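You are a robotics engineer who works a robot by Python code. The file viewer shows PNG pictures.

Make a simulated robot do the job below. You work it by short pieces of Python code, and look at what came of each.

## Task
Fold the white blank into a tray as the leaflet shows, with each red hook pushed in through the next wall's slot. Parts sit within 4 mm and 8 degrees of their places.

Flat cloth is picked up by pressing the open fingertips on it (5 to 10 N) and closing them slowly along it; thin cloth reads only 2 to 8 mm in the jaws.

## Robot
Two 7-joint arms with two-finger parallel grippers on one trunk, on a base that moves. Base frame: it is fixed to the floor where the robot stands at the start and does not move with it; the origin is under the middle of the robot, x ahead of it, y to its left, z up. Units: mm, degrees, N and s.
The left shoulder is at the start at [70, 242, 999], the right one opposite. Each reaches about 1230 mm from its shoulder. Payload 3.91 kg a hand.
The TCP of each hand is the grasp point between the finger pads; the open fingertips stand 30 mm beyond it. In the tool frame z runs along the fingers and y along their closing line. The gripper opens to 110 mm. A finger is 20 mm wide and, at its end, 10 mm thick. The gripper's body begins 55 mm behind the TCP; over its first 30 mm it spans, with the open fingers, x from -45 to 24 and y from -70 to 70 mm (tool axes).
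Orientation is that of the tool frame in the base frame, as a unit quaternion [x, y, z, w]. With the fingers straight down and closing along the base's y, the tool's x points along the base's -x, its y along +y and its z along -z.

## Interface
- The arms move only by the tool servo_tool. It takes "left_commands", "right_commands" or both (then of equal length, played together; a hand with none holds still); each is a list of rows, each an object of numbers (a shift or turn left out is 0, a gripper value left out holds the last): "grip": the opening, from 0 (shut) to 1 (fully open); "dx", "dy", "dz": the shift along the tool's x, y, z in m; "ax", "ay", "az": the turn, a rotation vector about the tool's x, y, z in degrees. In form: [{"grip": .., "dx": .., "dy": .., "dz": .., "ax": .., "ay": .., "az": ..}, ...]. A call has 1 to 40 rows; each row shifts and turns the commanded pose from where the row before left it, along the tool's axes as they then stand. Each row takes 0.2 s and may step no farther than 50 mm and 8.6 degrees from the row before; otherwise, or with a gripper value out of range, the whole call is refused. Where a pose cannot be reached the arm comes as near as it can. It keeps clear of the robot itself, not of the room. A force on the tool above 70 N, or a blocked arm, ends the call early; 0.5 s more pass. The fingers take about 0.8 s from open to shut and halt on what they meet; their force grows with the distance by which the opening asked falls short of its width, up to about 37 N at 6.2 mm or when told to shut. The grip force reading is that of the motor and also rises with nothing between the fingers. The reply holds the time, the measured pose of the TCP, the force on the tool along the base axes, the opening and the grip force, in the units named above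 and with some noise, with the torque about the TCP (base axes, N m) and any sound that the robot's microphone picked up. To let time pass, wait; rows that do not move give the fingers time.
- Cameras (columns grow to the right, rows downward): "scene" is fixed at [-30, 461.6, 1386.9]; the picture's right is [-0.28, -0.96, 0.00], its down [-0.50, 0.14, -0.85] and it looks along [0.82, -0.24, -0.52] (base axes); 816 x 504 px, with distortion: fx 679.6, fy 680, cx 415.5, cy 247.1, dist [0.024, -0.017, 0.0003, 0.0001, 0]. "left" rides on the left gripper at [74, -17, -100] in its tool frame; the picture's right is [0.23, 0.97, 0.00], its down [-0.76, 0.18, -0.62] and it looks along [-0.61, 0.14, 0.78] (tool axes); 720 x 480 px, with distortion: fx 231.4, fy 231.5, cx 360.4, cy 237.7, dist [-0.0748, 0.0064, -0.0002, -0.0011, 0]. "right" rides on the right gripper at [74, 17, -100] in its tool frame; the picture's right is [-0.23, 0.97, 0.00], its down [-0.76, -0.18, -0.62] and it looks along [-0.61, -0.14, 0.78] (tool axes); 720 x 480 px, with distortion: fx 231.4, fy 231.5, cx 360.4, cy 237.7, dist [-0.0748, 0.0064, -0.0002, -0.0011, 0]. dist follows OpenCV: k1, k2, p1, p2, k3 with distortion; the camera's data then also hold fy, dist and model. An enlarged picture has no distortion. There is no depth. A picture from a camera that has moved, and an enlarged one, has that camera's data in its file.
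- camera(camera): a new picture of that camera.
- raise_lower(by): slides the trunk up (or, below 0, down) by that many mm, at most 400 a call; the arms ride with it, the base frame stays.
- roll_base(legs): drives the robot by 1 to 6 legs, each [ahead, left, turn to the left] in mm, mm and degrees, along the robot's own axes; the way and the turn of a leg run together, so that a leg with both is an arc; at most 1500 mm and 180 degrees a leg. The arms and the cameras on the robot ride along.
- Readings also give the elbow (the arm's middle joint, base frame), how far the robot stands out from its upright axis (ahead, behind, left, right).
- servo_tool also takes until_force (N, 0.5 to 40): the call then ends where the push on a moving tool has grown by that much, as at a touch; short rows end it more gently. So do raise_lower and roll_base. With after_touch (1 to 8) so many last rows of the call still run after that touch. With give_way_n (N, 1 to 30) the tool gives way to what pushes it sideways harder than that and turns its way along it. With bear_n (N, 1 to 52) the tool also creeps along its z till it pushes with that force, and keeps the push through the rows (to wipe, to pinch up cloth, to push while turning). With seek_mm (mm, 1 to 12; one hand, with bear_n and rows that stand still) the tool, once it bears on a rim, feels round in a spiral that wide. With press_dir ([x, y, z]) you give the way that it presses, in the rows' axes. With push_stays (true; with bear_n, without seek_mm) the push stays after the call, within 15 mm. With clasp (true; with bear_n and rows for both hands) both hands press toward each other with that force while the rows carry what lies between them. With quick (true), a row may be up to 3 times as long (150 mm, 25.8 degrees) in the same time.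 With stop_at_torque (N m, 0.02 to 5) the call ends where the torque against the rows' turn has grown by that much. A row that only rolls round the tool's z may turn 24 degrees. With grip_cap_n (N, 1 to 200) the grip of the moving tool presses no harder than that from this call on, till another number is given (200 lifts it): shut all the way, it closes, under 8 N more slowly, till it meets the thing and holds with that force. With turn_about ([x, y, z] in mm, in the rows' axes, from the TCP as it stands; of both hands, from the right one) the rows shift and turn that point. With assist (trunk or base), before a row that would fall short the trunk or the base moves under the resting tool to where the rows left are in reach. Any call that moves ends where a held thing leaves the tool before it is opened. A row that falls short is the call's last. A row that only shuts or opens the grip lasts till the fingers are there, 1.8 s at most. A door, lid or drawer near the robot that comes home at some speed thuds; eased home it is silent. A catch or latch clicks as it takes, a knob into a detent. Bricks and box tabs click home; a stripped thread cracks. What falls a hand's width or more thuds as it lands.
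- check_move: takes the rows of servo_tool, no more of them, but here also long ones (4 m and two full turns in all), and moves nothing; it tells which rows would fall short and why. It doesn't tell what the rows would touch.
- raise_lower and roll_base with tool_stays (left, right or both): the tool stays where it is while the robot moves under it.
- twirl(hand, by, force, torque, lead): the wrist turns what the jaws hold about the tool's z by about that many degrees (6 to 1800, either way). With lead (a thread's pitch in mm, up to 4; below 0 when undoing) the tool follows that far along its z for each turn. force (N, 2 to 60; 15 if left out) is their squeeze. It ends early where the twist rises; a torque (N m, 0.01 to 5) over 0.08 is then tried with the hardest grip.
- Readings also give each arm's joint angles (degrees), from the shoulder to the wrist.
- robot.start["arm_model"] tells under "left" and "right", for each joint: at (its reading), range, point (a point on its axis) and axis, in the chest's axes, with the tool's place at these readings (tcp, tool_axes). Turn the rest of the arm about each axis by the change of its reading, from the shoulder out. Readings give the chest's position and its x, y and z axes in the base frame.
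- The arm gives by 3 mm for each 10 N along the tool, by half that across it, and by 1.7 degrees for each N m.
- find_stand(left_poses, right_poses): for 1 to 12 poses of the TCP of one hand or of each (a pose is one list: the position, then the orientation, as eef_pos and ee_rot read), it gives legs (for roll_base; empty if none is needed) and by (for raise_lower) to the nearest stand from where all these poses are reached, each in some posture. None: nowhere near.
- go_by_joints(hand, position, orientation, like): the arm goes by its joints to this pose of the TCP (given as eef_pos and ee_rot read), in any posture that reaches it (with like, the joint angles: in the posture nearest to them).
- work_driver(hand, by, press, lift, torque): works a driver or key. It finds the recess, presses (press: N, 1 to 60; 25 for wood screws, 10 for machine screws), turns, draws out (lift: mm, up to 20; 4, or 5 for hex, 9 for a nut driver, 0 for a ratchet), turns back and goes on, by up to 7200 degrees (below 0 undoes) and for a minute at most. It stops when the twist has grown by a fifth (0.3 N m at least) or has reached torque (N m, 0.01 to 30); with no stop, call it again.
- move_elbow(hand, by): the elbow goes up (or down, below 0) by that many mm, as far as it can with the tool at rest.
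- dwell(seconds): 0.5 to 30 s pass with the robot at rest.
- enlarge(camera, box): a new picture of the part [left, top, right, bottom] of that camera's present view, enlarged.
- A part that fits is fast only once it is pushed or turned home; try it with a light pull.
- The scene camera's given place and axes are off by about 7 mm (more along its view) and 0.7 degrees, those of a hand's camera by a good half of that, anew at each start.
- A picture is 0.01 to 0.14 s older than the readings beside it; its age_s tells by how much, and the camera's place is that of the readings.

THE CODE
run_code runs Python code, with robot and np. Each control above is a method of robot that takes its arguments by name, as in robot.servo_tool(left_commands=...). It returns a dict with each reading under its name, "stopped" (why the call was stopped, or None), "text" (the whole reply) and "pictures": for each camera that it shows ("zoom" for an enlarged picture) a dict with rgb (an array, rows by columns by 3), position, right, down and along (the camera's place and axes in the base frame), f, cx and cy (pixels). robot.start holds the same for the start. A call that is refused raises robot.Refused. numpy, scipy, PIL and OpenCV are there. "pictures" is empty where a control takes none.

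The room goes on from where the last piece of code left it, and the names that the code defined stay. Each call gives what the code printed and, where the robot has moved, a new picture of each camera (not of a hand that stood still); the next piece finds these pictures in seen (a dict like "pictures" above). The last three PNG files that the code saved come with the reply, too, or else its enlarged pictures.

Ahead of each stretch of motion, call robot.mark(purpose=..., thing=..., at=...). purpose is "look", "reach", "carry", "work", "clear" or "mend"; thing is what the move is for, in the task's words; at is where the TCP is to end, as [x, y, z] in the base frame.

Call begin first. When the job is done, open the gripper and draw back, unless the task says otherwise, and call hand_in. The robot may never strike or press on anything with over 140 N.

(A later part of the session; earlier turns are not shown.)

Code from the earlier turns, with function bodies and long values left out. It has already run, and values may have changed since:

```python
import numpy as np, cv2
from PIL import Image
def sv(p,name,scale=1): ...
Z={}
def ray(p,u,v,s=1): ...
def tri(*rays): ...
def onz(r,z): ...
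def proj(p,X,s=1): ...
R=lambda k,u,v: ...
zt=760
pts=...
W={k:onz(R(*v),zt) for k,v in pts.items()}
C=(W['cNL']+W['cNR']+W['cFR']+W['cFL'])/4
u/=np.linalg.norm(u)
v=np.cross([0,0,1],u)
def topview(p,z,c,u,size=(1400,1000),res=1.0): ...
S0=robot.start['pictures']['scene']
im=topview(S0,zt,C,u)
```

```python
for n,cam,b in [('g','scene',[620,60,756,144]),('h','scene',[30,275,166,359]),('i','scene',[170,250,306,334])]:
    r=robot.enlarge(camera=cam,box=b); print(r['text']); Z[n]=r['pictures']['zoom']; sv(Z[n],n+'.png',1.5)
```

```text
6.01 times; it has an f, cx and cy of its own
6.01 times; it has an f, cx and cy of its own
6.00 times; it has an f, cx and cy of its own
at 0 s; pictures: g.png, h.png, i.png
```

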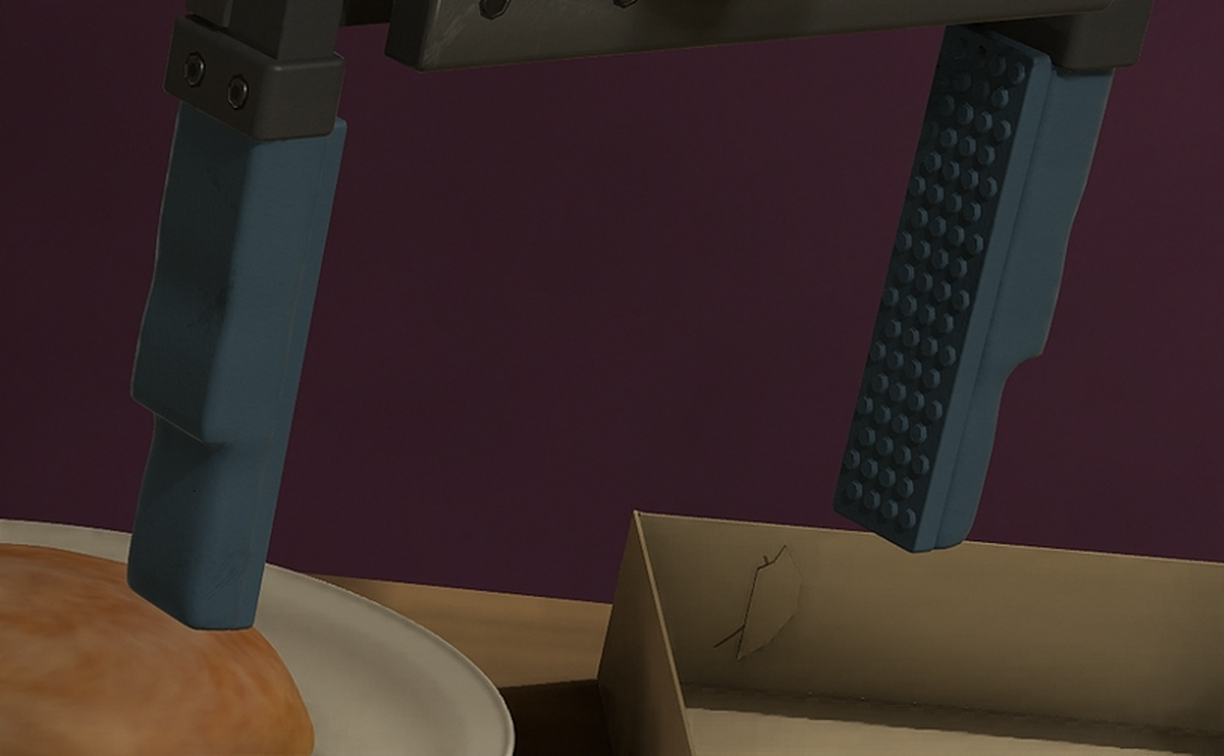

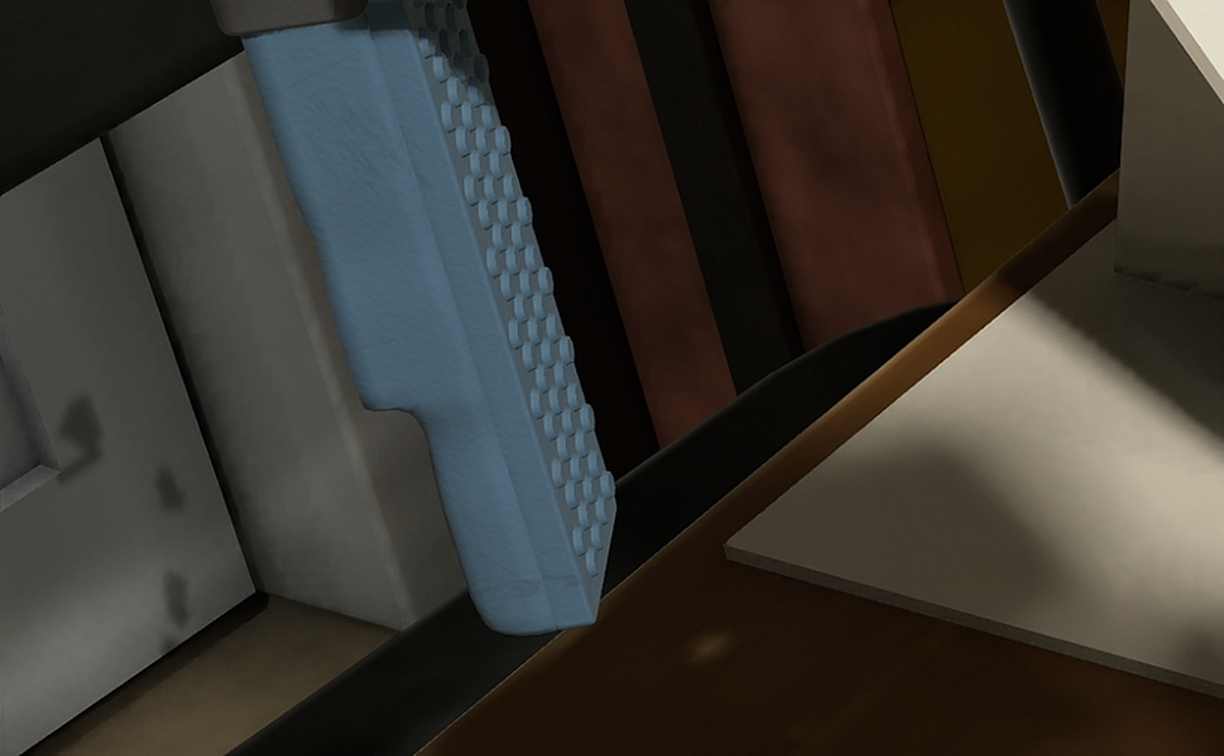

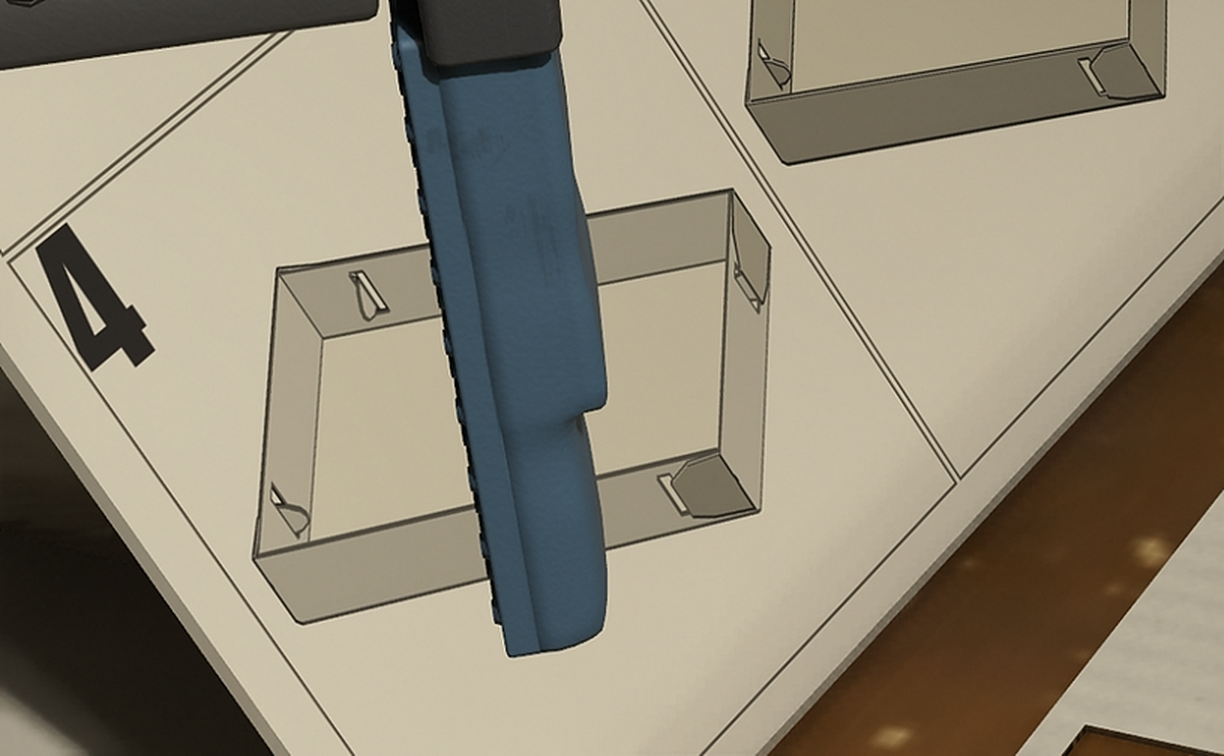

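```python
for n,cam,b in [('j','left',[220,130,490,290]),('k','right',[240,140,510,300]),('l','right',[380,100,570,260])]:
    r=robot.enlarge(camera=cam,box=b); print(r['text']); Z[n]=r['pictures']['zoom']; sv(Z[n],n+'.png',2)
print({k:v for k,v in r.items() if k!='pictures'})
```

```text
2.55 times; it has an f, cx and cy of its own
2.56 times; it has an f, cx and cy of its own
2.74 times; it has an f, cx and cy of its own
{'stopped': None, 'text': '2.74 times; it has an f, cx and cy of its own', '2.74 times; it has an f, cx and cy of its own': ''}
at 0 s; pictures: j.png, k.png, l.png
```

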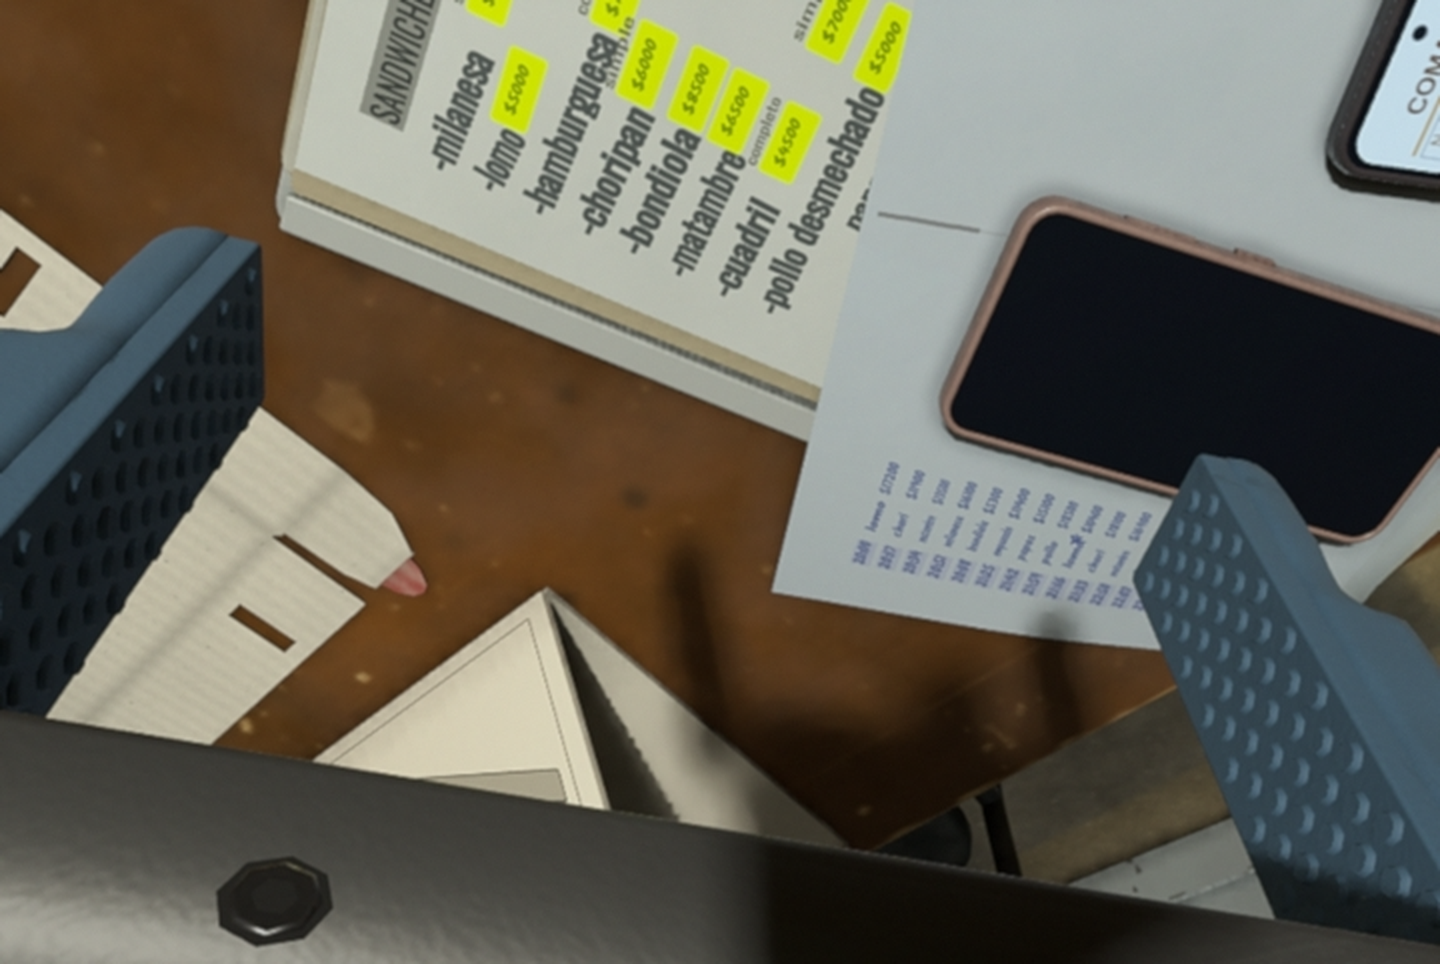

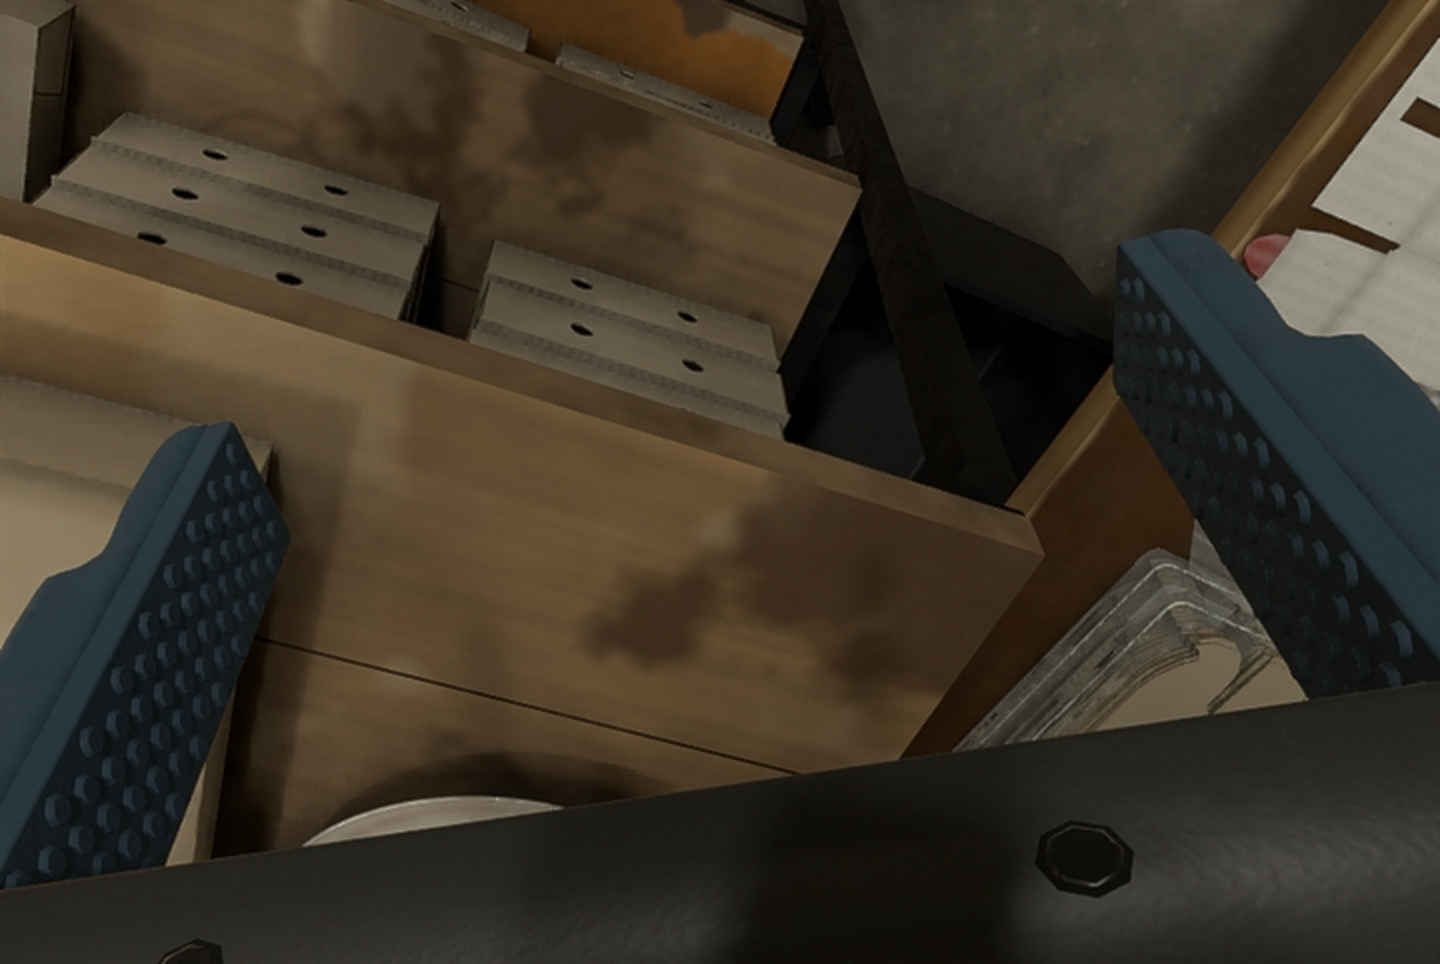

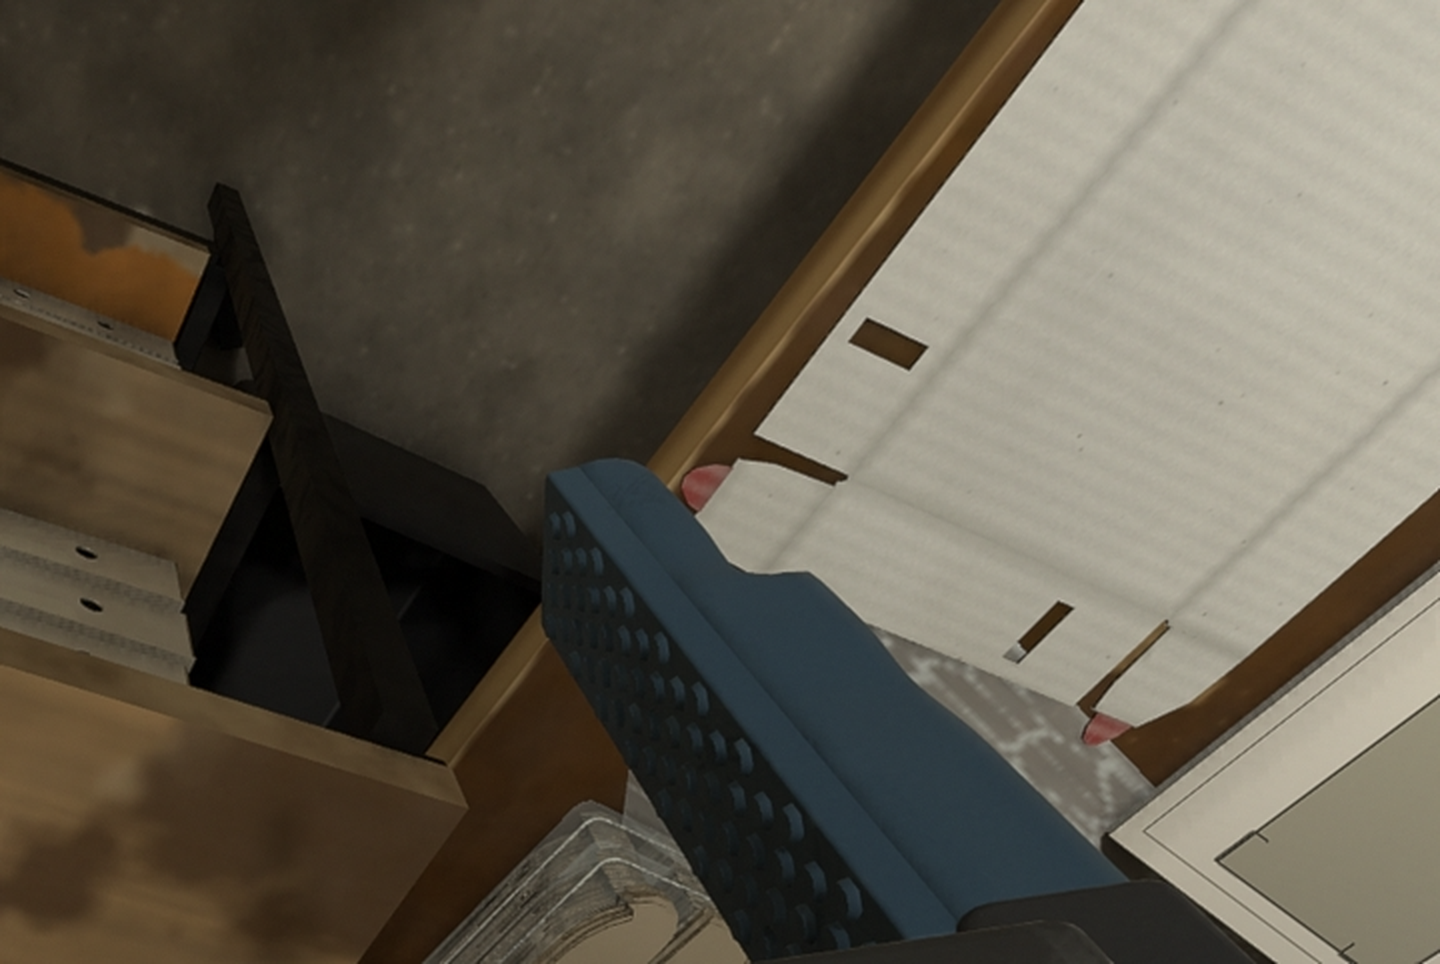

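```python
from scipy.spatial.transform import Rotation as Rot, Slerp
from scipy.optimize import least_squares
st=robot.start
def pose(r,h): return np.array(r[h+'_eef_pos'],float),Rot.from_quat(r[h+'_ee_rot']).as_matrix()
CAMOF={'a':'scene','b':'scene','c':'scene','d':'scene','g':'scene','h':'scene','i':'scene','e':'right','k':'right','l':'right','f':'left','j':'left'}
def corr(p,c):
    M=np.stack([p['right'],p['down'],p['along']],1)
    q=dict(p); q['position']=np.array(p['position'])+M@c[:3]
    M2=M@Rot.from_rotvec(np.radians(c[3:])).as_matrix()
    q['right'],q['down'],q['along']=M2.T
    return q
# blank model points (u,v)
a,b=140.9,76.7
BM={'cNL':(-a,b),'cNR':(-a,-b),'cFR':(a,-b),'cFL':(a,b)}
for k in W:
    if k[0] in 'sw': BM[k]=((W[k]-C)@u,(W[k]-C)@v)
obsB=[(pts[k][0],pts[k][1:],1.5,k) for k in BM]
obsB+=[('e',(736,410),1.5,'cNL'),('f',(780,561),1.5,'cNL'),('e',(807,473),1.5,'wL_near'),('f',(871,628),1.5,'wL_near'),('e',(439,141),1.5,'cNR'),('f',(358,257),1.5,'cNR'),
('e',(573,182),1.5,'sN1'),('f',(509,339),1.5,'sN1'),('e',(556,167),1.5,'sN2'),('f',(486,322),1.5,'sN2'),('e',(577,585),1.5,'sL1'),('f',(735,639),1.5,'sL1'),('e',(650,590),1.5,'sL3'),('f',(802,666),1.5,'sL3'),
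('f',(417,166),1.5,'wN_R'),('f',(8,607),1.5,'sR3'),('e',(676,32),1.5,'sN3'),
('l',(847,478),2,'cFR'),('l',(754,433),2,'wR_far'),('l',(867,317),2,'sR3'),('l',(910,370),2,'sR1'),('l',(1166,620),2,'cFL'),('l',(1078,704),2,'wF_L'),('l',(1059,601),2,'sF2')]
y0=55.7
obsT=[('h',(596,624),1.5,'left',(10,y0,30)),('h',(617,510),1.5,'left',(-10,y0,30)),('i',(508,657),1.5,'left',(10,-y0,30)),
('g',(915,553),1.5,'right',(10,-y0,30)),('g',(833,510),1.5,'right',(-10,-y0,30)),('g',(254,628),1.5,'right',(10,y0,30)),
('j',(261,243),2,'left',(10,-y0,30)),('j',(264,402),2,'left',(-10,-y0,30)),('j',(1201,453),2,'left',(10,y0,30)),('j',(1133,580),2,'left',(-10,y0,30)),
('k',(232,421),2,'right',(10,-y0,30)),('k',(291,540),2,'right',(-10,-y0,30)),('k',(1117,243),2,'right',(10,y0,30)),('k',(1114,388),2,'right',(-10,y0,30))]
def res(x,pr=False):
    cc={'scene':x[0:6],'left':x[6:12],'right':x[12:18]}
    cx,cy,cz,th,s=x[18:23]; th=np.radians(th)
    uu=np.array([np.cos(th),np.sin(th),0]);vv=np.cross([0,0,1],uu)
    out=[]
    def e(k,px,sc,X,sig):
        p=corr(Z[k],cc[CAMOF[k]]); d=(X-p['position'])@p['along']
        r=(proj(p,X,sc)[0]-px)/sc/p['f']*d
        if pr: print(k,r,end='; ')
        return r/sig
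    for k,px,sc,n in obsB: out+=list(e(k,px,sc,np.array([cx,cy,cz])+s*(BM[n][0]*uu+BM[n][1]*vv),0.6))
    for k,px,sc,h,t in obsT:
        P,M=pose(st,h); out+=list(e(k,px,sc,P+M@np.array(t),0.5 if CAMOF[k]=='scene' else 0.3))
    out+=list(x[0:3]/6)+list(x[3:6]/0.6)+list(x[6:9]/3)+list(x[9:12]/0.35)+list(x[12:15]/3)+list(x[15:18]/0.35)
    return np.array(out)
x0=np.r_[np.zeros(18),C,-34.3,1]
sol=least_squares(res,x0); x=sol.x
np.set_printoptions(precision=2)
print(x[:6],x[6:12],x[12:18],x[18:],x[22],sol.cost); res(x,True)
print(np.sqrt(np.diag(np.linalg.inv(sol.jac.T@sol.jac))))
CC={'scene':x[0:6],'left':x[6:12],'right':x[12:18]}
```

```text
[-1.41 -1.56  7.33 -0.04 -0.31 -0.32] [-0.12  2.63  6.13 -0.11 -0.06 -0.38] [-3.32 -0.49 -3.91 -0.21  0.14 -0.56] [799.17 278.51 761.87 -33.89   0.99] 0.9916276867463093 30.238939355089954
a [-0.1   0.21]; b [-0.05 -0.17]; c [0.15 0.06]; d [-0.12 -0.04]; a [ 0.03 -0.21]; b [-0.04  0.07]; c [-0.06  0.26]; d [ 0.03 -0.06]; a [ 0.02 -0.14]; a [ 0.02 -0.15]; a [ 0.03 -0.19]; a [ 0.03 -0.19]; b [-0.02  0.02]; b [-0.03  0.03]; b [-0.02  0.02]; b [-0.02  0.01]; c [-0.04  0.19]; c [-0.05  0.19]; c [-0.06  0.23]; c [-0.06  0.23]; d [ 0.02 -0.01]; d [0.01 0.01]; d [0.01 0.01]; d [ 0.02 -0.  ]; e [ 1.08 -1.03]; f [-0.09 -0.34]; e [-0.26  0.47]; f [0.31 0.26]; e [-0.61 -0.01]; f [-0.8   0.21]; e [0.02 0.2 ]; f [0.25 0.57]; e [-0.36  0.05]; f [-0.63  0.16]; e [-0.37  0.11]; f [-0.16  0.31]; e [0.47 0.14]; f [0.64 0.15]; f [-0.1  -0.55]; f [ 0.35 -0.45]; e [-0.25 -0.04]; l [ 0.66 -0.05]; l [0.47 0.05]; l [ 0.07 -0.12]; l [0.07 0.15]; l [ 1.04 -0.46]; l [-2.    0.75]; l [-0.15 -0.29]; h [0.09 0.24]; h [ 0.25 -0.61]; i [-0.14  0.56]; g [ 0.08 -0.03]; g [-0.24 -0.48]; g [0.17 0.05]; j [ 0.12 -0.13]; j [0.15 0.09]; j [ 0.03 -0.1 ]; j [-0.25  0.1 ];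 k [-0.17 -0.01]; k [0.15 0.16]; k [ 0.1  -0.21]; k [-0.09  0.07]; [1.55 1.02 0.79 0.07 0.1  0.04 0.28 0.36 0.36 0.12 0.07 0.08 0.28 0.28 0.38 0.09 0.08 0.05 0.76 0.35 0.74 0.07 0.  ]
at 0 s; pictures: none, as the robot has not moved
```

```python
C0=np.array([x[18],x[19],760.5]); th0=x[21]
U=np.array([np.cos(np.radians(th0)),np.sin(np.radians(th0)),0]); V=np.cross([0,0,1],U); ZZ=np.array([0,0,1.])
F=np.stack([U,V,ZZ],1)
toF=lambda X:(np.array(X)-C0)@F
frF=lambda q:C0+np.array(q,float)@F.T
Rc=lambda k,u,v,s: ray(corr(Z[k],CC[CAMOF[k]]),u,v,s)
P0={k:corr(st['pictures'][k],CC[k]) for k in CC}
Rs=lambda u,v: ray(P0['scene'],u,v,2)
def T(n,*r):
    X,e=tri(*r); print(n,X,toF(X),e)
T('shelf corner',Rs(1076,388),Rc('k',1045,555,2))
T('stack corner',Rs(953,405),Rc('k',1207,638,2))
T('leaflet bottom far',Rs(712,452),Rc('l',1110,835,2))
T('leaflet bottom near',Rs(448,728),Rc('j',543,596,2))
T('paper corner',Rs(316,778),Rc('j',772,591,2))
T('book corner',Rs(614,829),Rc('j',280,229,2))
T('menu corner',Rs(612,851),Rc('j',295,170,2))
T('leaflet top far',Rs(541,153),ray(P0['right'],662,353))
print('table edge')
for r_ in [Rc('b',935,756,1.5),Rc('b',1224,160,1.5),Rc('c',810,756,1.5),Rc('c',1180,0,1.5),Rc('b',850,745,1.5),Rc('c',760,730,1.5)]: print(toF(onz(r_,760.5)))
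print('wrap',[toF(onz(r_,760.5)) for r_ in [Rc('d',80,58,1.5),Rc('d',535,223,1.5),Rc('c',442,178,1.5),Rc('c',650,0,1.5),Rc('l',1157,785,2),Rc('l',1115,742,2),Rc('l',628,770,2)]])
T('wrap in slot',Rc('d',800,320,1.5),Rc('l',1028,650,2))
for n,cam,b in [('m','scene',[310,130,530,270]),('n','left',[230,0,560,260])]:
    r=robot.enlarge(camera=cam,box=b); Z[n]=r['pictures']['zoom']; CAMOF[n]=cam; sv(Z[n],n+'.png',2)
```

```text
shelf corner [909.94 -16.88 861.93] [ 256.65 -183.44  101.43] [1.62 1.62]
stack corner [1006.21   58.41  811.93] [294.59 -67.27  51.43] [2.92 2.92]
leaflet bottom far [1063.67  271.25  762.41] [223.61 141.46   1.91] [1.65 1.65]
leaflet bottom near [722.61 519.59 771.19] [-197.98  157.44   10.69] [0.17 0.17]
paper corner [706.51 604.18 762.39] [-258.51  218.68    1.89] [0.51 0.51]
book corner [606.68 423.93 764.42] [-240.88   13.39    3.92] [0.36 0.36]
menu corner [587.51 428.13 765.16] [-259.13    6.19    4.66] [0.18 0.18]
leaflet top far [1169.97  389.   1023.24] [246.19 298.48 262.74] [3.53 3.53]
table edge
[-201.55 -125.57    0.  ]
[-100.92 -128.9     0.  ]
[  68.52 -134.4     0.  ]
[ 263.74 -141.29    0.  ]
[-202.9  -116.46    0.  ]
[  71.94 -127.19    0.  ]
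wrap [array([199.83, 142.53,   0.  ]), array([181.03,  76.67,   0.  ]), array([184.5 , -54.57,   0.  ]), array([239.9 , -69.74,   0.  ]), array([198.44, 141.8 ,   0.  ]), array([188.81, 107.14,   0.  ]), array([271.95, -66.56,   0.  ])]
wrap in slot [961.67 216.75 761.  ] [169.33  39.34   0.5 ] [0.19 0.19]
at 0 s; pictures: m.png, n.png
```

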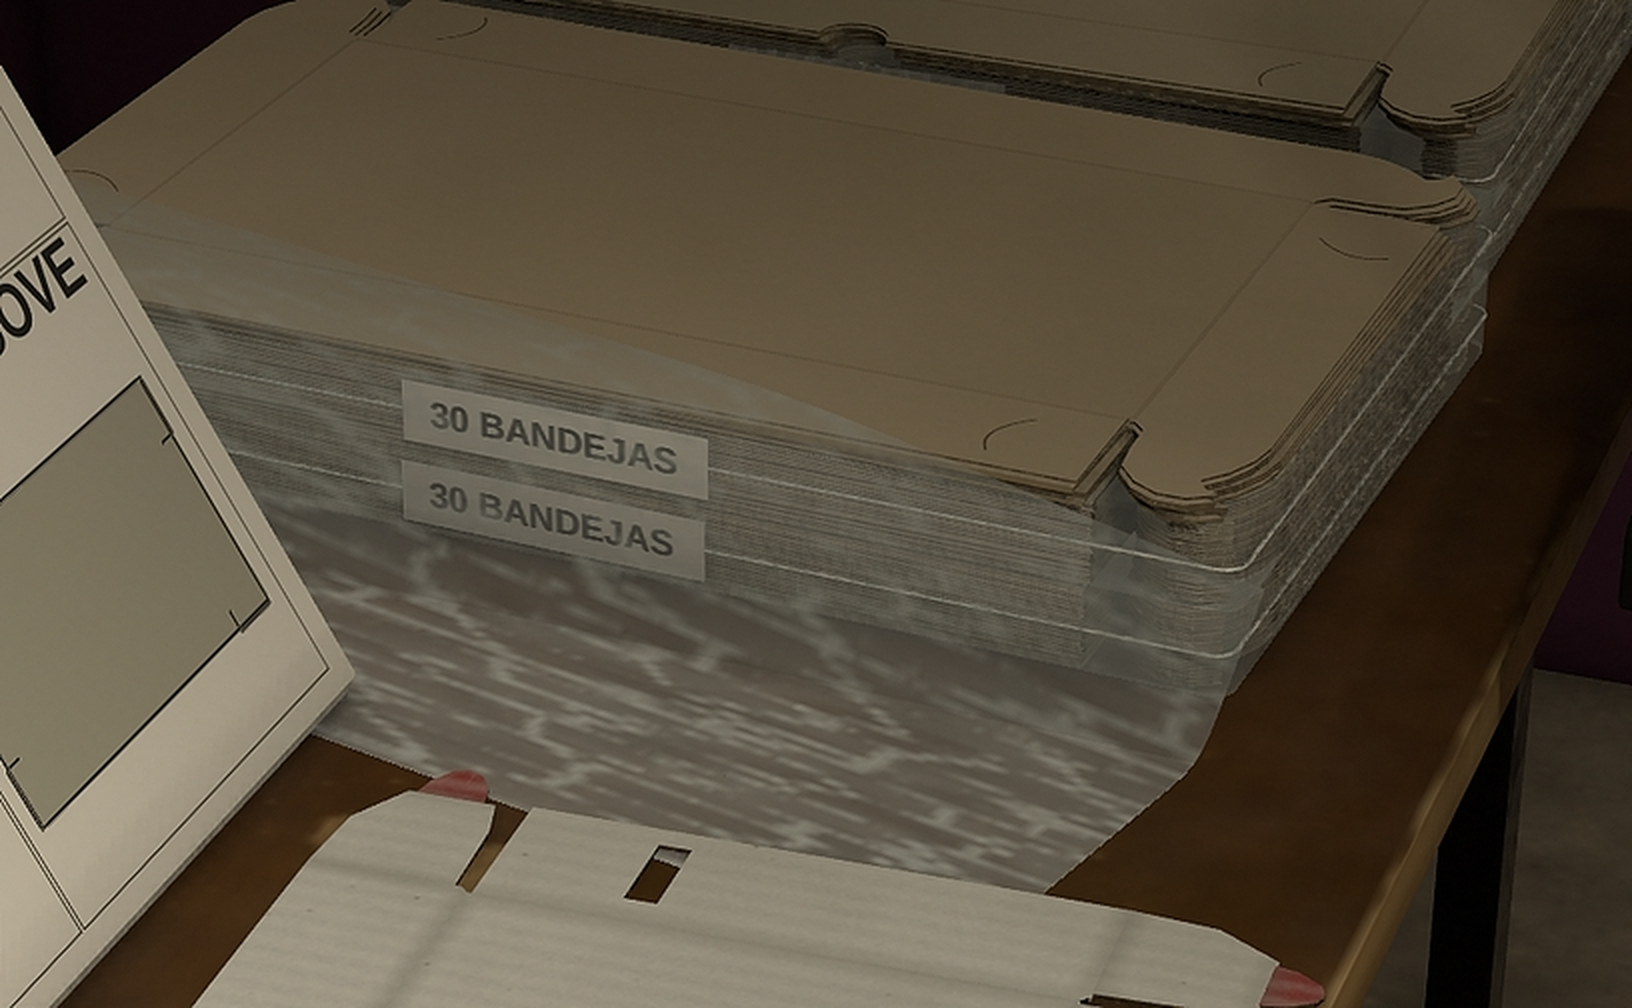

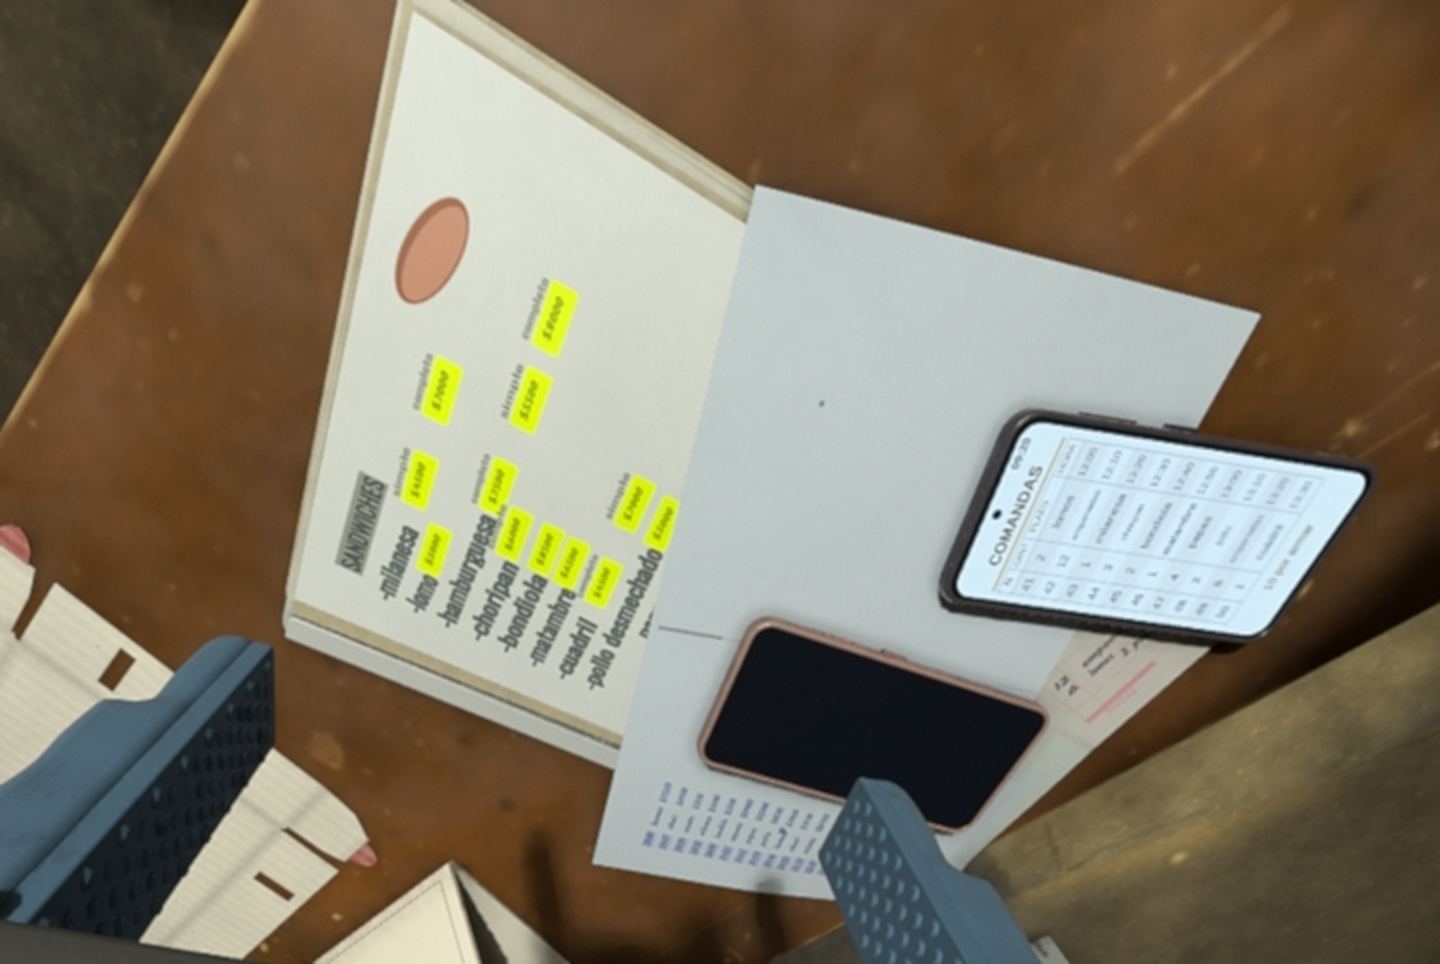

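```python
def Rz(a): return Rot.from_euler('z',a,degrees=True).as_matrix()
def RV(ax,a): return Rot.from_rotvec(np.array(ax,float)/np.linalg.norm(ax)*np.radians(a)).as_matrix()
def ori(psi,lean_dir=0,lean=0):
    "fingers down, tool x toward psi (F frame); top of hand leans toward lean_dir by lean"
    xx=np.array([np.cos(np.radians(psi)),np.sin(np.radians(psi)),0]);zz=np.array([0,0,-1.]);M=np.stack([xx,np.cross(zz,xx),zz],1)
    d=np.array([np.cos(np.radians(lean_dir)),np.sin(np.radians(lean_dir)),0])
    return F@RV(np.cross(ZZ,d),lean)@M
AM=st['arm_model']
def fk(h,q):
    m=AM[h];Rr=np.eye(3);t=np.zeros(3);pts_=[]
    for i in range(7):
        p=np.array(m['point'][i]);Ri=RV(m['axis'][i],q[i]-m['at'][i]);pts_.append(Rr@p+t)
        t=t+Rr@(p-Ri@p);Rr=Rr@Ri
    return Rr@np.array(m['tcp'])+t,Rr@np.array(m['tool_axes']).T,pts_
def ik(h,P,M,chest,head,q0):
    Rb=Rz(head);Pc=Rb.T@(P-chest);Mc=Rb.T@M;rg=np.array(AM[h]['range'])
    def f(q):
        p,m,_=fk(h,q);return np.r_[p-Pc,300*Rot.from_matrix(m@Mc.T).as_rotvec(),0.01*(q-q0)*np.array([1,1,1,1,1,1,.2])]
    s=least_squares(f,np.clip(q0,rg[:,0]+.1,rg[:,1]-.1),bounds=(rg[:,0],rg[:,1]))
    return s.x,np.linalg.norm(s.fun[:6]),Rb@fk(h,s.x)[2][3]+chest
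plan={'right':[(70,85,30,180),(70,20,60,180),(147,0,30,90),(70,-85,30,0),(70,-20,60,0),(140,-130,40,90),(125,-110,40,-30),(150,0,90,90),(192,77,40,180),(172,65,40,60),(140,55,40,90),(120,-77,40,0)],
'left':[(-70,0,30,180),(-147,0,30,270),(-140,130,40,270),(-125,110,40,150),(-192,-77,40,180),(-172,-65,40,60),(-140,-55,40,90),(-120,77,40,180)]}
for chest,head in [((7,2,998),0),((77,12,998),15)]:
    print(chest,head)
    for h in plan:
        q=np.array(AM[h]['at'])
        for p in plan[h]:
            q,e,el=ik(h,frF(p[:3]),ori(p[3]),np.array(chest),head,q);print(h,p,np.round(q),round(e,1),np.round(toF(el)))
mk=lambda p:list(map(float,frF(p[:3])))+list(map(float,Rot.from_matrix(ori(p[3])).as_quat()))
print(robot.find_stand(left_poses=[mk(p) for p in plan['left']],right_poses=[mk(p) for p in plan['right']])['text'])
```

```text
(7, 2, 998) 0
right (70, 85, 30, 180) [ 86. -14. -83.  40. -98.  92. -92.] 0.0 [  18. -413.  207.]
right (70, 20, 60, 180) [ 86.  -4. -82.  59. -97.  95. -84.] 0.0 [  89. -479.  211.]
right (147, 0, 30, 90) [ 85.  -1. -83.  55. -98.  93.  -1.] 0.0 [ 104. -498.  198.]
right (70, -85, 30, 0) [ 83.   9. -83.  80. -97.  95. 104.] 0.0 [ 156. -577.  183.]
right (70, -20, 60, 0) [ 86.   1. -82.  68. -97.  96. 100.] 0.0 [ 119. -516.  205.]
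right (140, -130, 40, 90) [ 84.  15. -82.  80. -97.  95.   9.] 0.0 [ 182. -627.  189.]
right (125, -110, 40, -30) [ 84.  12. -82.  79. -97.  95. 130.] 0.0 [ 172. -607.  189.]
right (150, 0, 90, 90) [ 88.  -2. -81.  54. -96.  96.  -1.] 0.0 [ 104. -496.  230.]
right (192, 77, 40, 180) [  89.  -23.  -88.    9.  -92.   89. -114.] 4.1 [ -50. -367.  234.]
right (172, 65, 40, 60) [ 89. -14. -88.  28. -92.  90.  16.] 0.0 [  17. -411.  230.]
right (140, 55, 40, 90) [ 88. -10. -88.  40. -92.  90.  -6.] 0.0 [  48. -437.  228.]
right (120, -77, 40, 0) [ 88.   9. -88.  74. -92.  91.  99.] 0.0 [ 159. -576.  223.]
left (-70, 0, 30, 180) [-48. 142.  27. 107. 118. -52.   7.] 0.0 [-477.   20.  510.]
left (-147, 0, 30, 270) [-41. 137.  21. 115. 114. -51.  98.] 0.0 [-546.   24.  521.]
left (-140, 130, 40, 270) [-44. 134.  20. 101. 119. -56.  82.] 0.0 [-556.   40.  494.]
left (-125, 110, 40, 150) [-45. 135.  22. 102. 119. -56. -35.] 0.0 [-544.   40.  494.]
left (-192, -77, 40, 180) [-37. 134.  21. 127. 108. -52.  19.] 0.0 [-581.   20.  530.]
left (-172, -65, 40, 60) [ -39.  135.   23.  124.  109.  -52. -102.] 0.0 [-567.   23.  525.]
left (-140, -55, 40, 90) [-42. 137.  25. 120. 111. -52. -74.] 0.0 [-538.   22.  524.]
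left (-120, 77, 40, 180) [-45. 135.  23. 105. 117. -56.  -1.] 0.0 [-541.   37.  498.]
(77, 12, 998) 15
right (70, 85, 30, 180) [ 82.  14. -80.  74. -99.  96. -72.] 0.0 [ 193. -398.  175.]
right (70, 20, 60, 180) [ 83.  20. -79.  86. -97.  98. -67.] 0.0 [ 231. -449.  183.]
right (147, 0, 30, 90) [ 81.  25. -79.  83. -99.  96.  16.] 0.0 [ 251. -487.  170.]
right (70, -85, 30, 0) [ 80.  31. -79. 101. -97.  97. 118.] 0.0 [ 273. -539.  160.]
right (70, -20, 60, 0) [ 82.  24. -79.  92. -97.  99. 115.] 0.0 [ 249. -482.  179.]
right (140, -130, 40, 90) [ 80.  38. -78. 103. -96.  98.  22.] 0.0 [ 295. -602.  168.]
right (125, -110, 40, -30) [ 80.  35. -78. 101. -97.  98. 143.] 0.0 [ 288. -579.  167.]
right (150, 0, 90, 90) [ 84.  25. -78.  83. -96. 100.  16.] 0.0 [ 252. -484.  200.]
right (192, 77, 40, 180) [ 83.  17. -80.  65. -99.  95. -83.] 0.0 [ 212. -421.  188.]
right (172, 65, 40, 60) [ 83.  18. -79.  70. -99.  96.  40.] 0.0 [ 219. -431.  184.]
right (140, 55, 40, 90) [ 83.  19. -80.  75. -99.  96.  14.] 0.0 [ 222. -437.  181.]
right (120, -77, 40, 0) [ 81.  32. -79.  97. -97.  97. 113.] 0.0 [ 278. -548.  170.]
left (-70, 0, 30, 180) [-63. 147.  52. 109. 107. -63.  15.] 0.0 [-513.   79.  438.]
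left (-147, 0, 30, 270) [-59. 140.  48. 117. 104. -63. 105.] 0.0 [-588.   84.  442.]
left (-140, 130, 40, 270) [-61. 138.  48. 102. 108. -66.  89.] 0.0 [-599.   90.  426.]
left (-125, 110, 40, 150) [-61. 139.  49. 103. 108. -65. -28.] 0.0 [-585.   90.  427.]
left (-192, -77, 40, 180) [-57. 137.  50. 128. 101. -63.  25.] 0.0 [-613.   80.  450.]
left (-172, -65, 40, 60) [-58. 139.  51. 125. 101. -63. -96.] 0.0 [-598.   82.  447.]
left (-140, -55, 40, 90) [-59. 142.  52. 121. 103. -63. -68.] 0.0 [-570.   81.  447.]
left (-120, 77, 40, 180) [-61. 140.  50. 106. 107. -65.   6.] 0.0 [-579.   89.  429.]
legs: [[150.0, 225.0, 0.0]]
by: 0.0
at 0 s; pictures: scene
```

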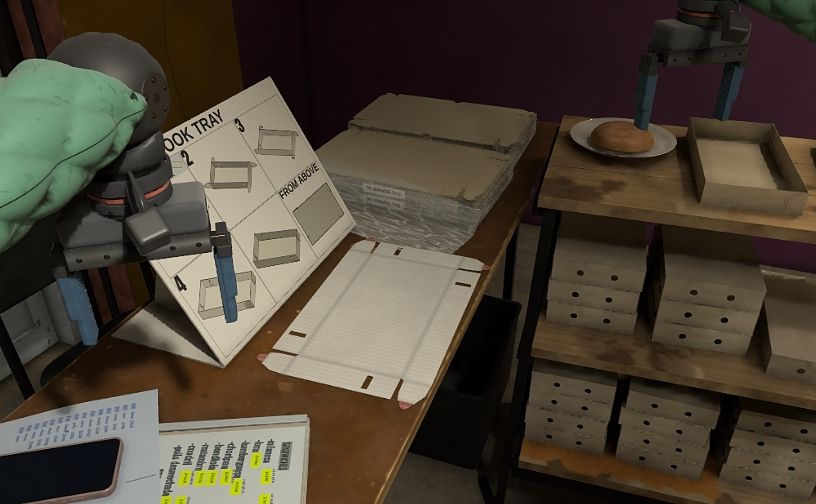

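```python
for px in [(437,232),(300,190),(150,140),(2,102)]: print('shelf edge',toF(onz(ray(P0['right'],*px),862)))
for px in [(181,198),(270,222),(156,178),(31,150)]: print('tray top',toF(onz(ray(P0['right'],*px),905)))
T('tray corner',Rs(1408,366),ray(P0['right'],270,228))
for chest,head in [((67,112,1148),0),((60,110,1148),10),((77,132,1120),0)]:
    print(chest,head,toF([chest[0],chest[1],0]))
    for h in plan:
        q=np.array(AM[h]['at'])
        for p in plan[h]:
            q,e,el=ik(h,frF(p[:3]),ori(p[3]),np.array(chest),head,q);print(h,p,np.round(q),round(e,1),np.round(toF(el)))
print(robot.check_move(right_commands=[dict(dx=-0.19,dy=0.42,dz=0.26)])['text'])
```

```text
shelf edge [ 255.24 -190.99  101.5 ]
shelf edge [ 262.65 -433.55  101.5 ]
shelf edge [ 259.85 -655.55  101.5 ]
shelf edge [ 272.27 -873.08  101.5 ]
tray top [ 310.32 -589.33  144.5 ]
tray top [ 305.73 -460.81  144.5 ]
tray top [ 288.97 -621.64  144.5 ]
tray top [ 305.73 -801.49  144.5 ]
tray corner [ 819.63 -279.01  891.72] [ 327.85 -451.4   131.22] [10.37 10.37]
(67, 112, 1148) 0 [-514.95 -546.47 -760.5 ]
right (70, 85, 30, 180) [  75.    3.  -86.   67. -105.   87.  -82.] 0.0 [ 103. -413.  252.]
right (70, 20, 60, 180) [  76.   11.  -85.   80. -104.   90.  -77.] 0.0 [ 143. -475.  262.]
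right (147, 0, 30, 90) [  74.   13.  -85.   74. -105.   88.    5.] 0.0 [ 152. -500.  251.]
right (70, -85, 30, 0) [  73.   21.  -86.   94. -106.   89.  106.] 0.0 [ 176. -574.  241.]
right (70, -20, 60, 0) [  75.   15.  -85.   86. -104.   90.  104.] 0.0 [ 159. -513.  257.]
right (140, -130, 40, 90) [  74.   27.  -85.   94. -104.   88.   10.] 0.0 [ 191. -628.  253.]
right (125, -110, 40, -30) [  73.   25.  -85.   93. -105.   89.  131.] 0.0 [ 186. -606.  250.]
right (150, 0, 90, 90) [  78.   14.  -83.   76. -102.   91.    5.] 0.0 [ 160. -501.  280.]
right (192, 77, 40, 180) [  76.    3.  -84.   54. -104.   87.  -95.] 0.0 [ 109. -415.  268.]
right (172, 65, 40, 60) [  76.    5.  -84.   60. -104.   87.   28.] 0.0 [ 119. -432.  264.]
right (140, 55, 40, 90) [  76.    7.  -85.   66. -104.   88.    2.] 0.0 [ 126. -445.  260.]
right (120, -77, 40, 0) [  74.   22.  -85.   89. -105.   89.  101.] 0.0 [ 179. -574.  251.]
left (-70, 0, 30, 180) [  43.   42.  -50.  113.   61. -106.   21.] 0.0 [-535.  144.  104.]
left (-147, 0, 30, 270) [  38.   50.  -48.  122.   63. -104.  112.] 0.0 [-611.  156.  117.]
left (-140, 130, 40, 270) [  39.   54.  -43.  110.   65. -102.   99.] 0.0 [-632.  170.  145.]
left (-125, 110, 40, 150) [  41.   52.  -45.  111.   65. -102.  -19.] 0.0 [-614.  169.  141.]
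left (-192, -77, 40, 180) [  37.   51.  -51.  132.   63. -105.   32.] 0.0 [-621.  154.  114.]
left (-172, -65, 40, 60) [  39.   50.  -51.  129.   63. -105.  -89.] 0.0 [-607.  155.  115.]
left (-140, -55, 40, 90) [  40.   47.  -51.  125.   63. -106.  -61.] 0.0 [-580.  151.  109.]
left (-120, 77, 40, 180) [  41.   50.  -46.  113.   64. -103.   14.] 0.0 [-603.  165.  133.]
(60, 110, 1148) 10 [-519.64 -552.03 -760.5 ]
right (70, 85, 30, 180) [  74.   16.  -84.   75. -105.   88.  -78.] 0.0 [ 141. -410.  248.]
right (70, 20, 60, 180) [  75.   23.  -83.   86. -104.   90.  -74.] 0.0 [ 176. -469.  259.]
right (147, 0, 30, 90) [  73.   26.  -83.   81. -105.   88.    8.] 0.0 [ 185. -498.  249.]
right (70, -85, 30, 0) [  71.   33.  -84.  100. -106.   89.  110.] 0.0 [ 204. -567.  242.]
right (70, -20, 60, 0) [  74.   27.  -83.   92. -104.   90.  108.] 0.0 [ 190. -506.  255.]
right (140, -130, 40, 90) [  72.   40.  -83.  100. -104.   88.   13.] 0.0 [ 218. -624.  256.]
right (125, -110, 40, -30) [  72.   37.  -83.   99. -105.   89.  134.] 0.0 [ 213. -602.  252.]
right (150, 0, 90, 90) [  76.   27.  -81.   83. -102.   91.    9.] 0.0 [ 192. -499.  277.]
right (192, 77, 40, 180) [  75.   17.  -82.   64. -104.   87.  -90.] 0.0 [ 152. -421.  263.]
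right (172, 65, 40, 60) [  75.   19.  -82.   68. -104.   88.   33.] 0.0 [ 158. -435.  259.]
right (140, 55, 40, 90) [  74.   20.  -83.   74. -104.   88.    7.] 0.0 [ 163. -444.  256.]
right (120, -77, 40, 0) [  72.   34.  -83.   95. -105.   89.  104.] 0.0 [ 207. -570.  252.]
left (-70, 0, 30, 180) [-66. 147.  43. 114.  97. -47.  26.] 73.8 [-515.  164.  559.]
left (-147, 0, 30, 270) [-66. 147.  40. 117.  94. -47. 120.] 23.2 [-516.  164.  557.]
left (-140, 130, 40, 270) [-66. 147.  36. 104. 105. -48. 101.] 0.0 [-519.  166.  555.]
left (-125, 110, 40, 150) [-66. 147.  38. 105. 104. -48. -17.] 11.0 [-517.  165.  556.]
left (-192, -77, 40, 180) [-66. 147.  42. 127.  87. -49.  42.] 17.5 [-516.  164.  558.]
left (-172, -65, 40, 60) [-66. 147.  42. 125.  89. -49. -81.] 24.1 [-515.  164.  558.]
left (-140, -55, 40, 90) [-66. 147.  43. 122.  92. -49. -54.] 39.5 [-515.  164.  559.]
left (-120, 77, 40, 180) [-66. 147.  39. 108. 101. -48.  18.] 18.5 [-516.  165.  557.]
(77, 132, 1120) 0 [-517.8  -524.29 -760.5 ]
right (70, 85, 30, 180) [  76.    6.  -85.   72. -104.   89.  -80.] 0.0 [ 118. -413.  235.]
right (70, 20, 60, 180) [  77.   13.  -84.   84. -103.   92.  -76.] 0.0 [ 153. -474.  245.]
right (147, 0, 30, 90) [  75.   16.  -84.   79. -104.   89.    6.] 0.0 [ 162. -500.  233.]
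right (70, -85, 30, 0) [  74.   24.  -85.   98. -105.   91.  107.] 0.0 [ 182. -573.  224.]
right (70, -20, 60, 0) [  76.   17.  -84.   90. -103.   92.  105.] 0.0 [ 167. -511.  240.]
right (140, -130, 40, 90) [  74.   30.  -84.   97. -103.   90.   10.] 0.0 [ 194. -628.  236.]
right (125, -110, 40, -30) [  74.   28.  -84.   96. -104.   91.  132.] 0.0 [ 191. -606.  232.]
right (150, 0, 90, 90) [  79.   16.  -82.   80. -101.   93.    6.] 0.0 [ 168. -500.  263.]
right (192, 77, 40, 180) [  77.    7.  -83.   60. -103.   89.  -93.] 0.0 [ 126. -419.  250.]
right (172, 65, 40, 60) [  77.    8.  -83.   65. -103.   89.   30.] 0.0 [ 133. -434.  246.]
right (140, 55, 40, 90) [  77.   10.  -84.   71. -103.   90.    4.] 0.0 [ 139. -446.  243.]
right (120, -77, 40, 0) [  75.   24.  -84.   93. -103.   91.  102.] 0.0 [ 184. -573.  234.]
left (-70, 0, 30, 180) [  45.   41.  -51.  115.   63. -108.   24.] 0.0 [-521.  168.   82.]
left (-147, 0, 30, 270) [  40.   49.  -48.  124.   65. -107.  116.] 0.0 [-596.  181.   93.]
left (-140, 130, 40, 270) [  41.   53.  -43.  113.   67. -104.  102.] 0.0 [-625.  196.  123.]
left (-125, 110, 40, 150) [  43.   51.  -45.  113.   66. -105.  -16.] 0.0 [-606.  194.  118.]
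left (-192, -77, 40, 180) [  40.   49.  -51.  134.   65. -108.   36.] 0.0 [-599.  178.   88.]
left (-172, -65, 40, 60) [  41.   48.  -52.  131.   66. -108.  -85.] 0.0 [-586.  179.   90.]
left (-140, -55, 40, 90) [  43.   45.  -52.  127.   65. -109.  -57.] 0.0 [-560.  175.   85.]
left (-120, 77, 40, 180) [  43.   50.  -46.  116.   66. -106.   18.] 0.0 [-593.  190.  111.]
every row is in reach
at 0 s; pictures: scene
```

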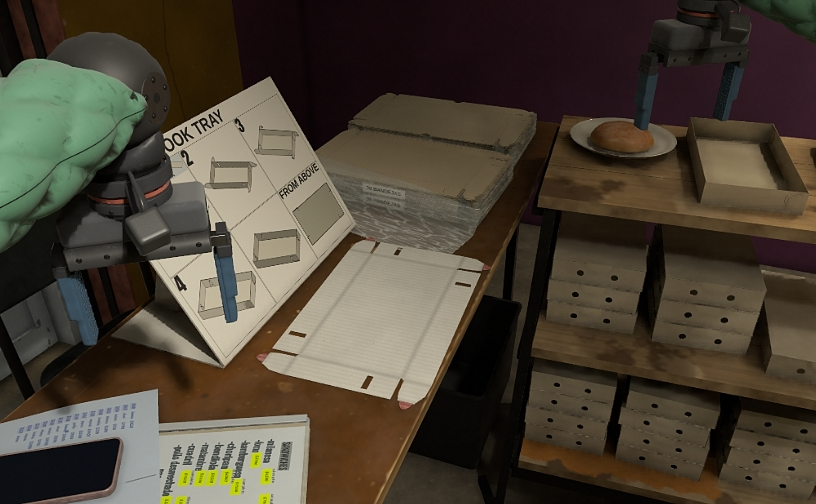

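```python
robot.mark(purpose='reach',thing='white blank',at=[767,-12,1203])
r=robot.raise_lower(by=120); print(r['stopped'])
r=robot.roll_base(legs=[[55,100,0]]); print(r['text']); last=r
```

```text
None
t: 4.0
left_eef_pos: [571.1, 649.3, 1144.7]
left_ee_rot: [0.0, 1.0, 0.0, -0.001]
left_wrist_force: [0.2, -0.9, 1.6]
left_moment: [-0.01, 0.01, 0.0]
left_opening: 110.0
left_gripper_force: 0.1
left_joint angles: [17.4, 109.4, -2.9, 121.3, 113.6, -92.7, 28.4]
left_elbow: [105.6, 854.9, 1302.5]
right_eef_pos: [766.6, -13.2, 1200.6]
right_ee_rot: [0.0, 1.0, -0.001, -0.001]
right_wrist_force: [0.5, -0.6, 1.0]
right_moment: [0.02, -0.01, 0.02]
right_opening: 109.6
right_gripper_force: 0.2
right_joint angles: [95.2, 35.6, -65.6, 103.6, -78.9, 115.3, -108.6]
right_elbow: [579.1, -431.1, 1175.2]
trunk travel left (down, up): [-565.0, 375.0]
robot x, y, heading: [53.8, 97.8, -0.1]
stands out: [771.0, 270.0, 852.0, 619.0]
chest position: [64.0, 103.0, 1119.2]
chest axes: [[1.0, -0.0001, -0.0075], [0.0001, 1.0, -0.0031], [0.0075, 0.0031, 1.0]]
at 4 s; pictures: scene, right, left
```

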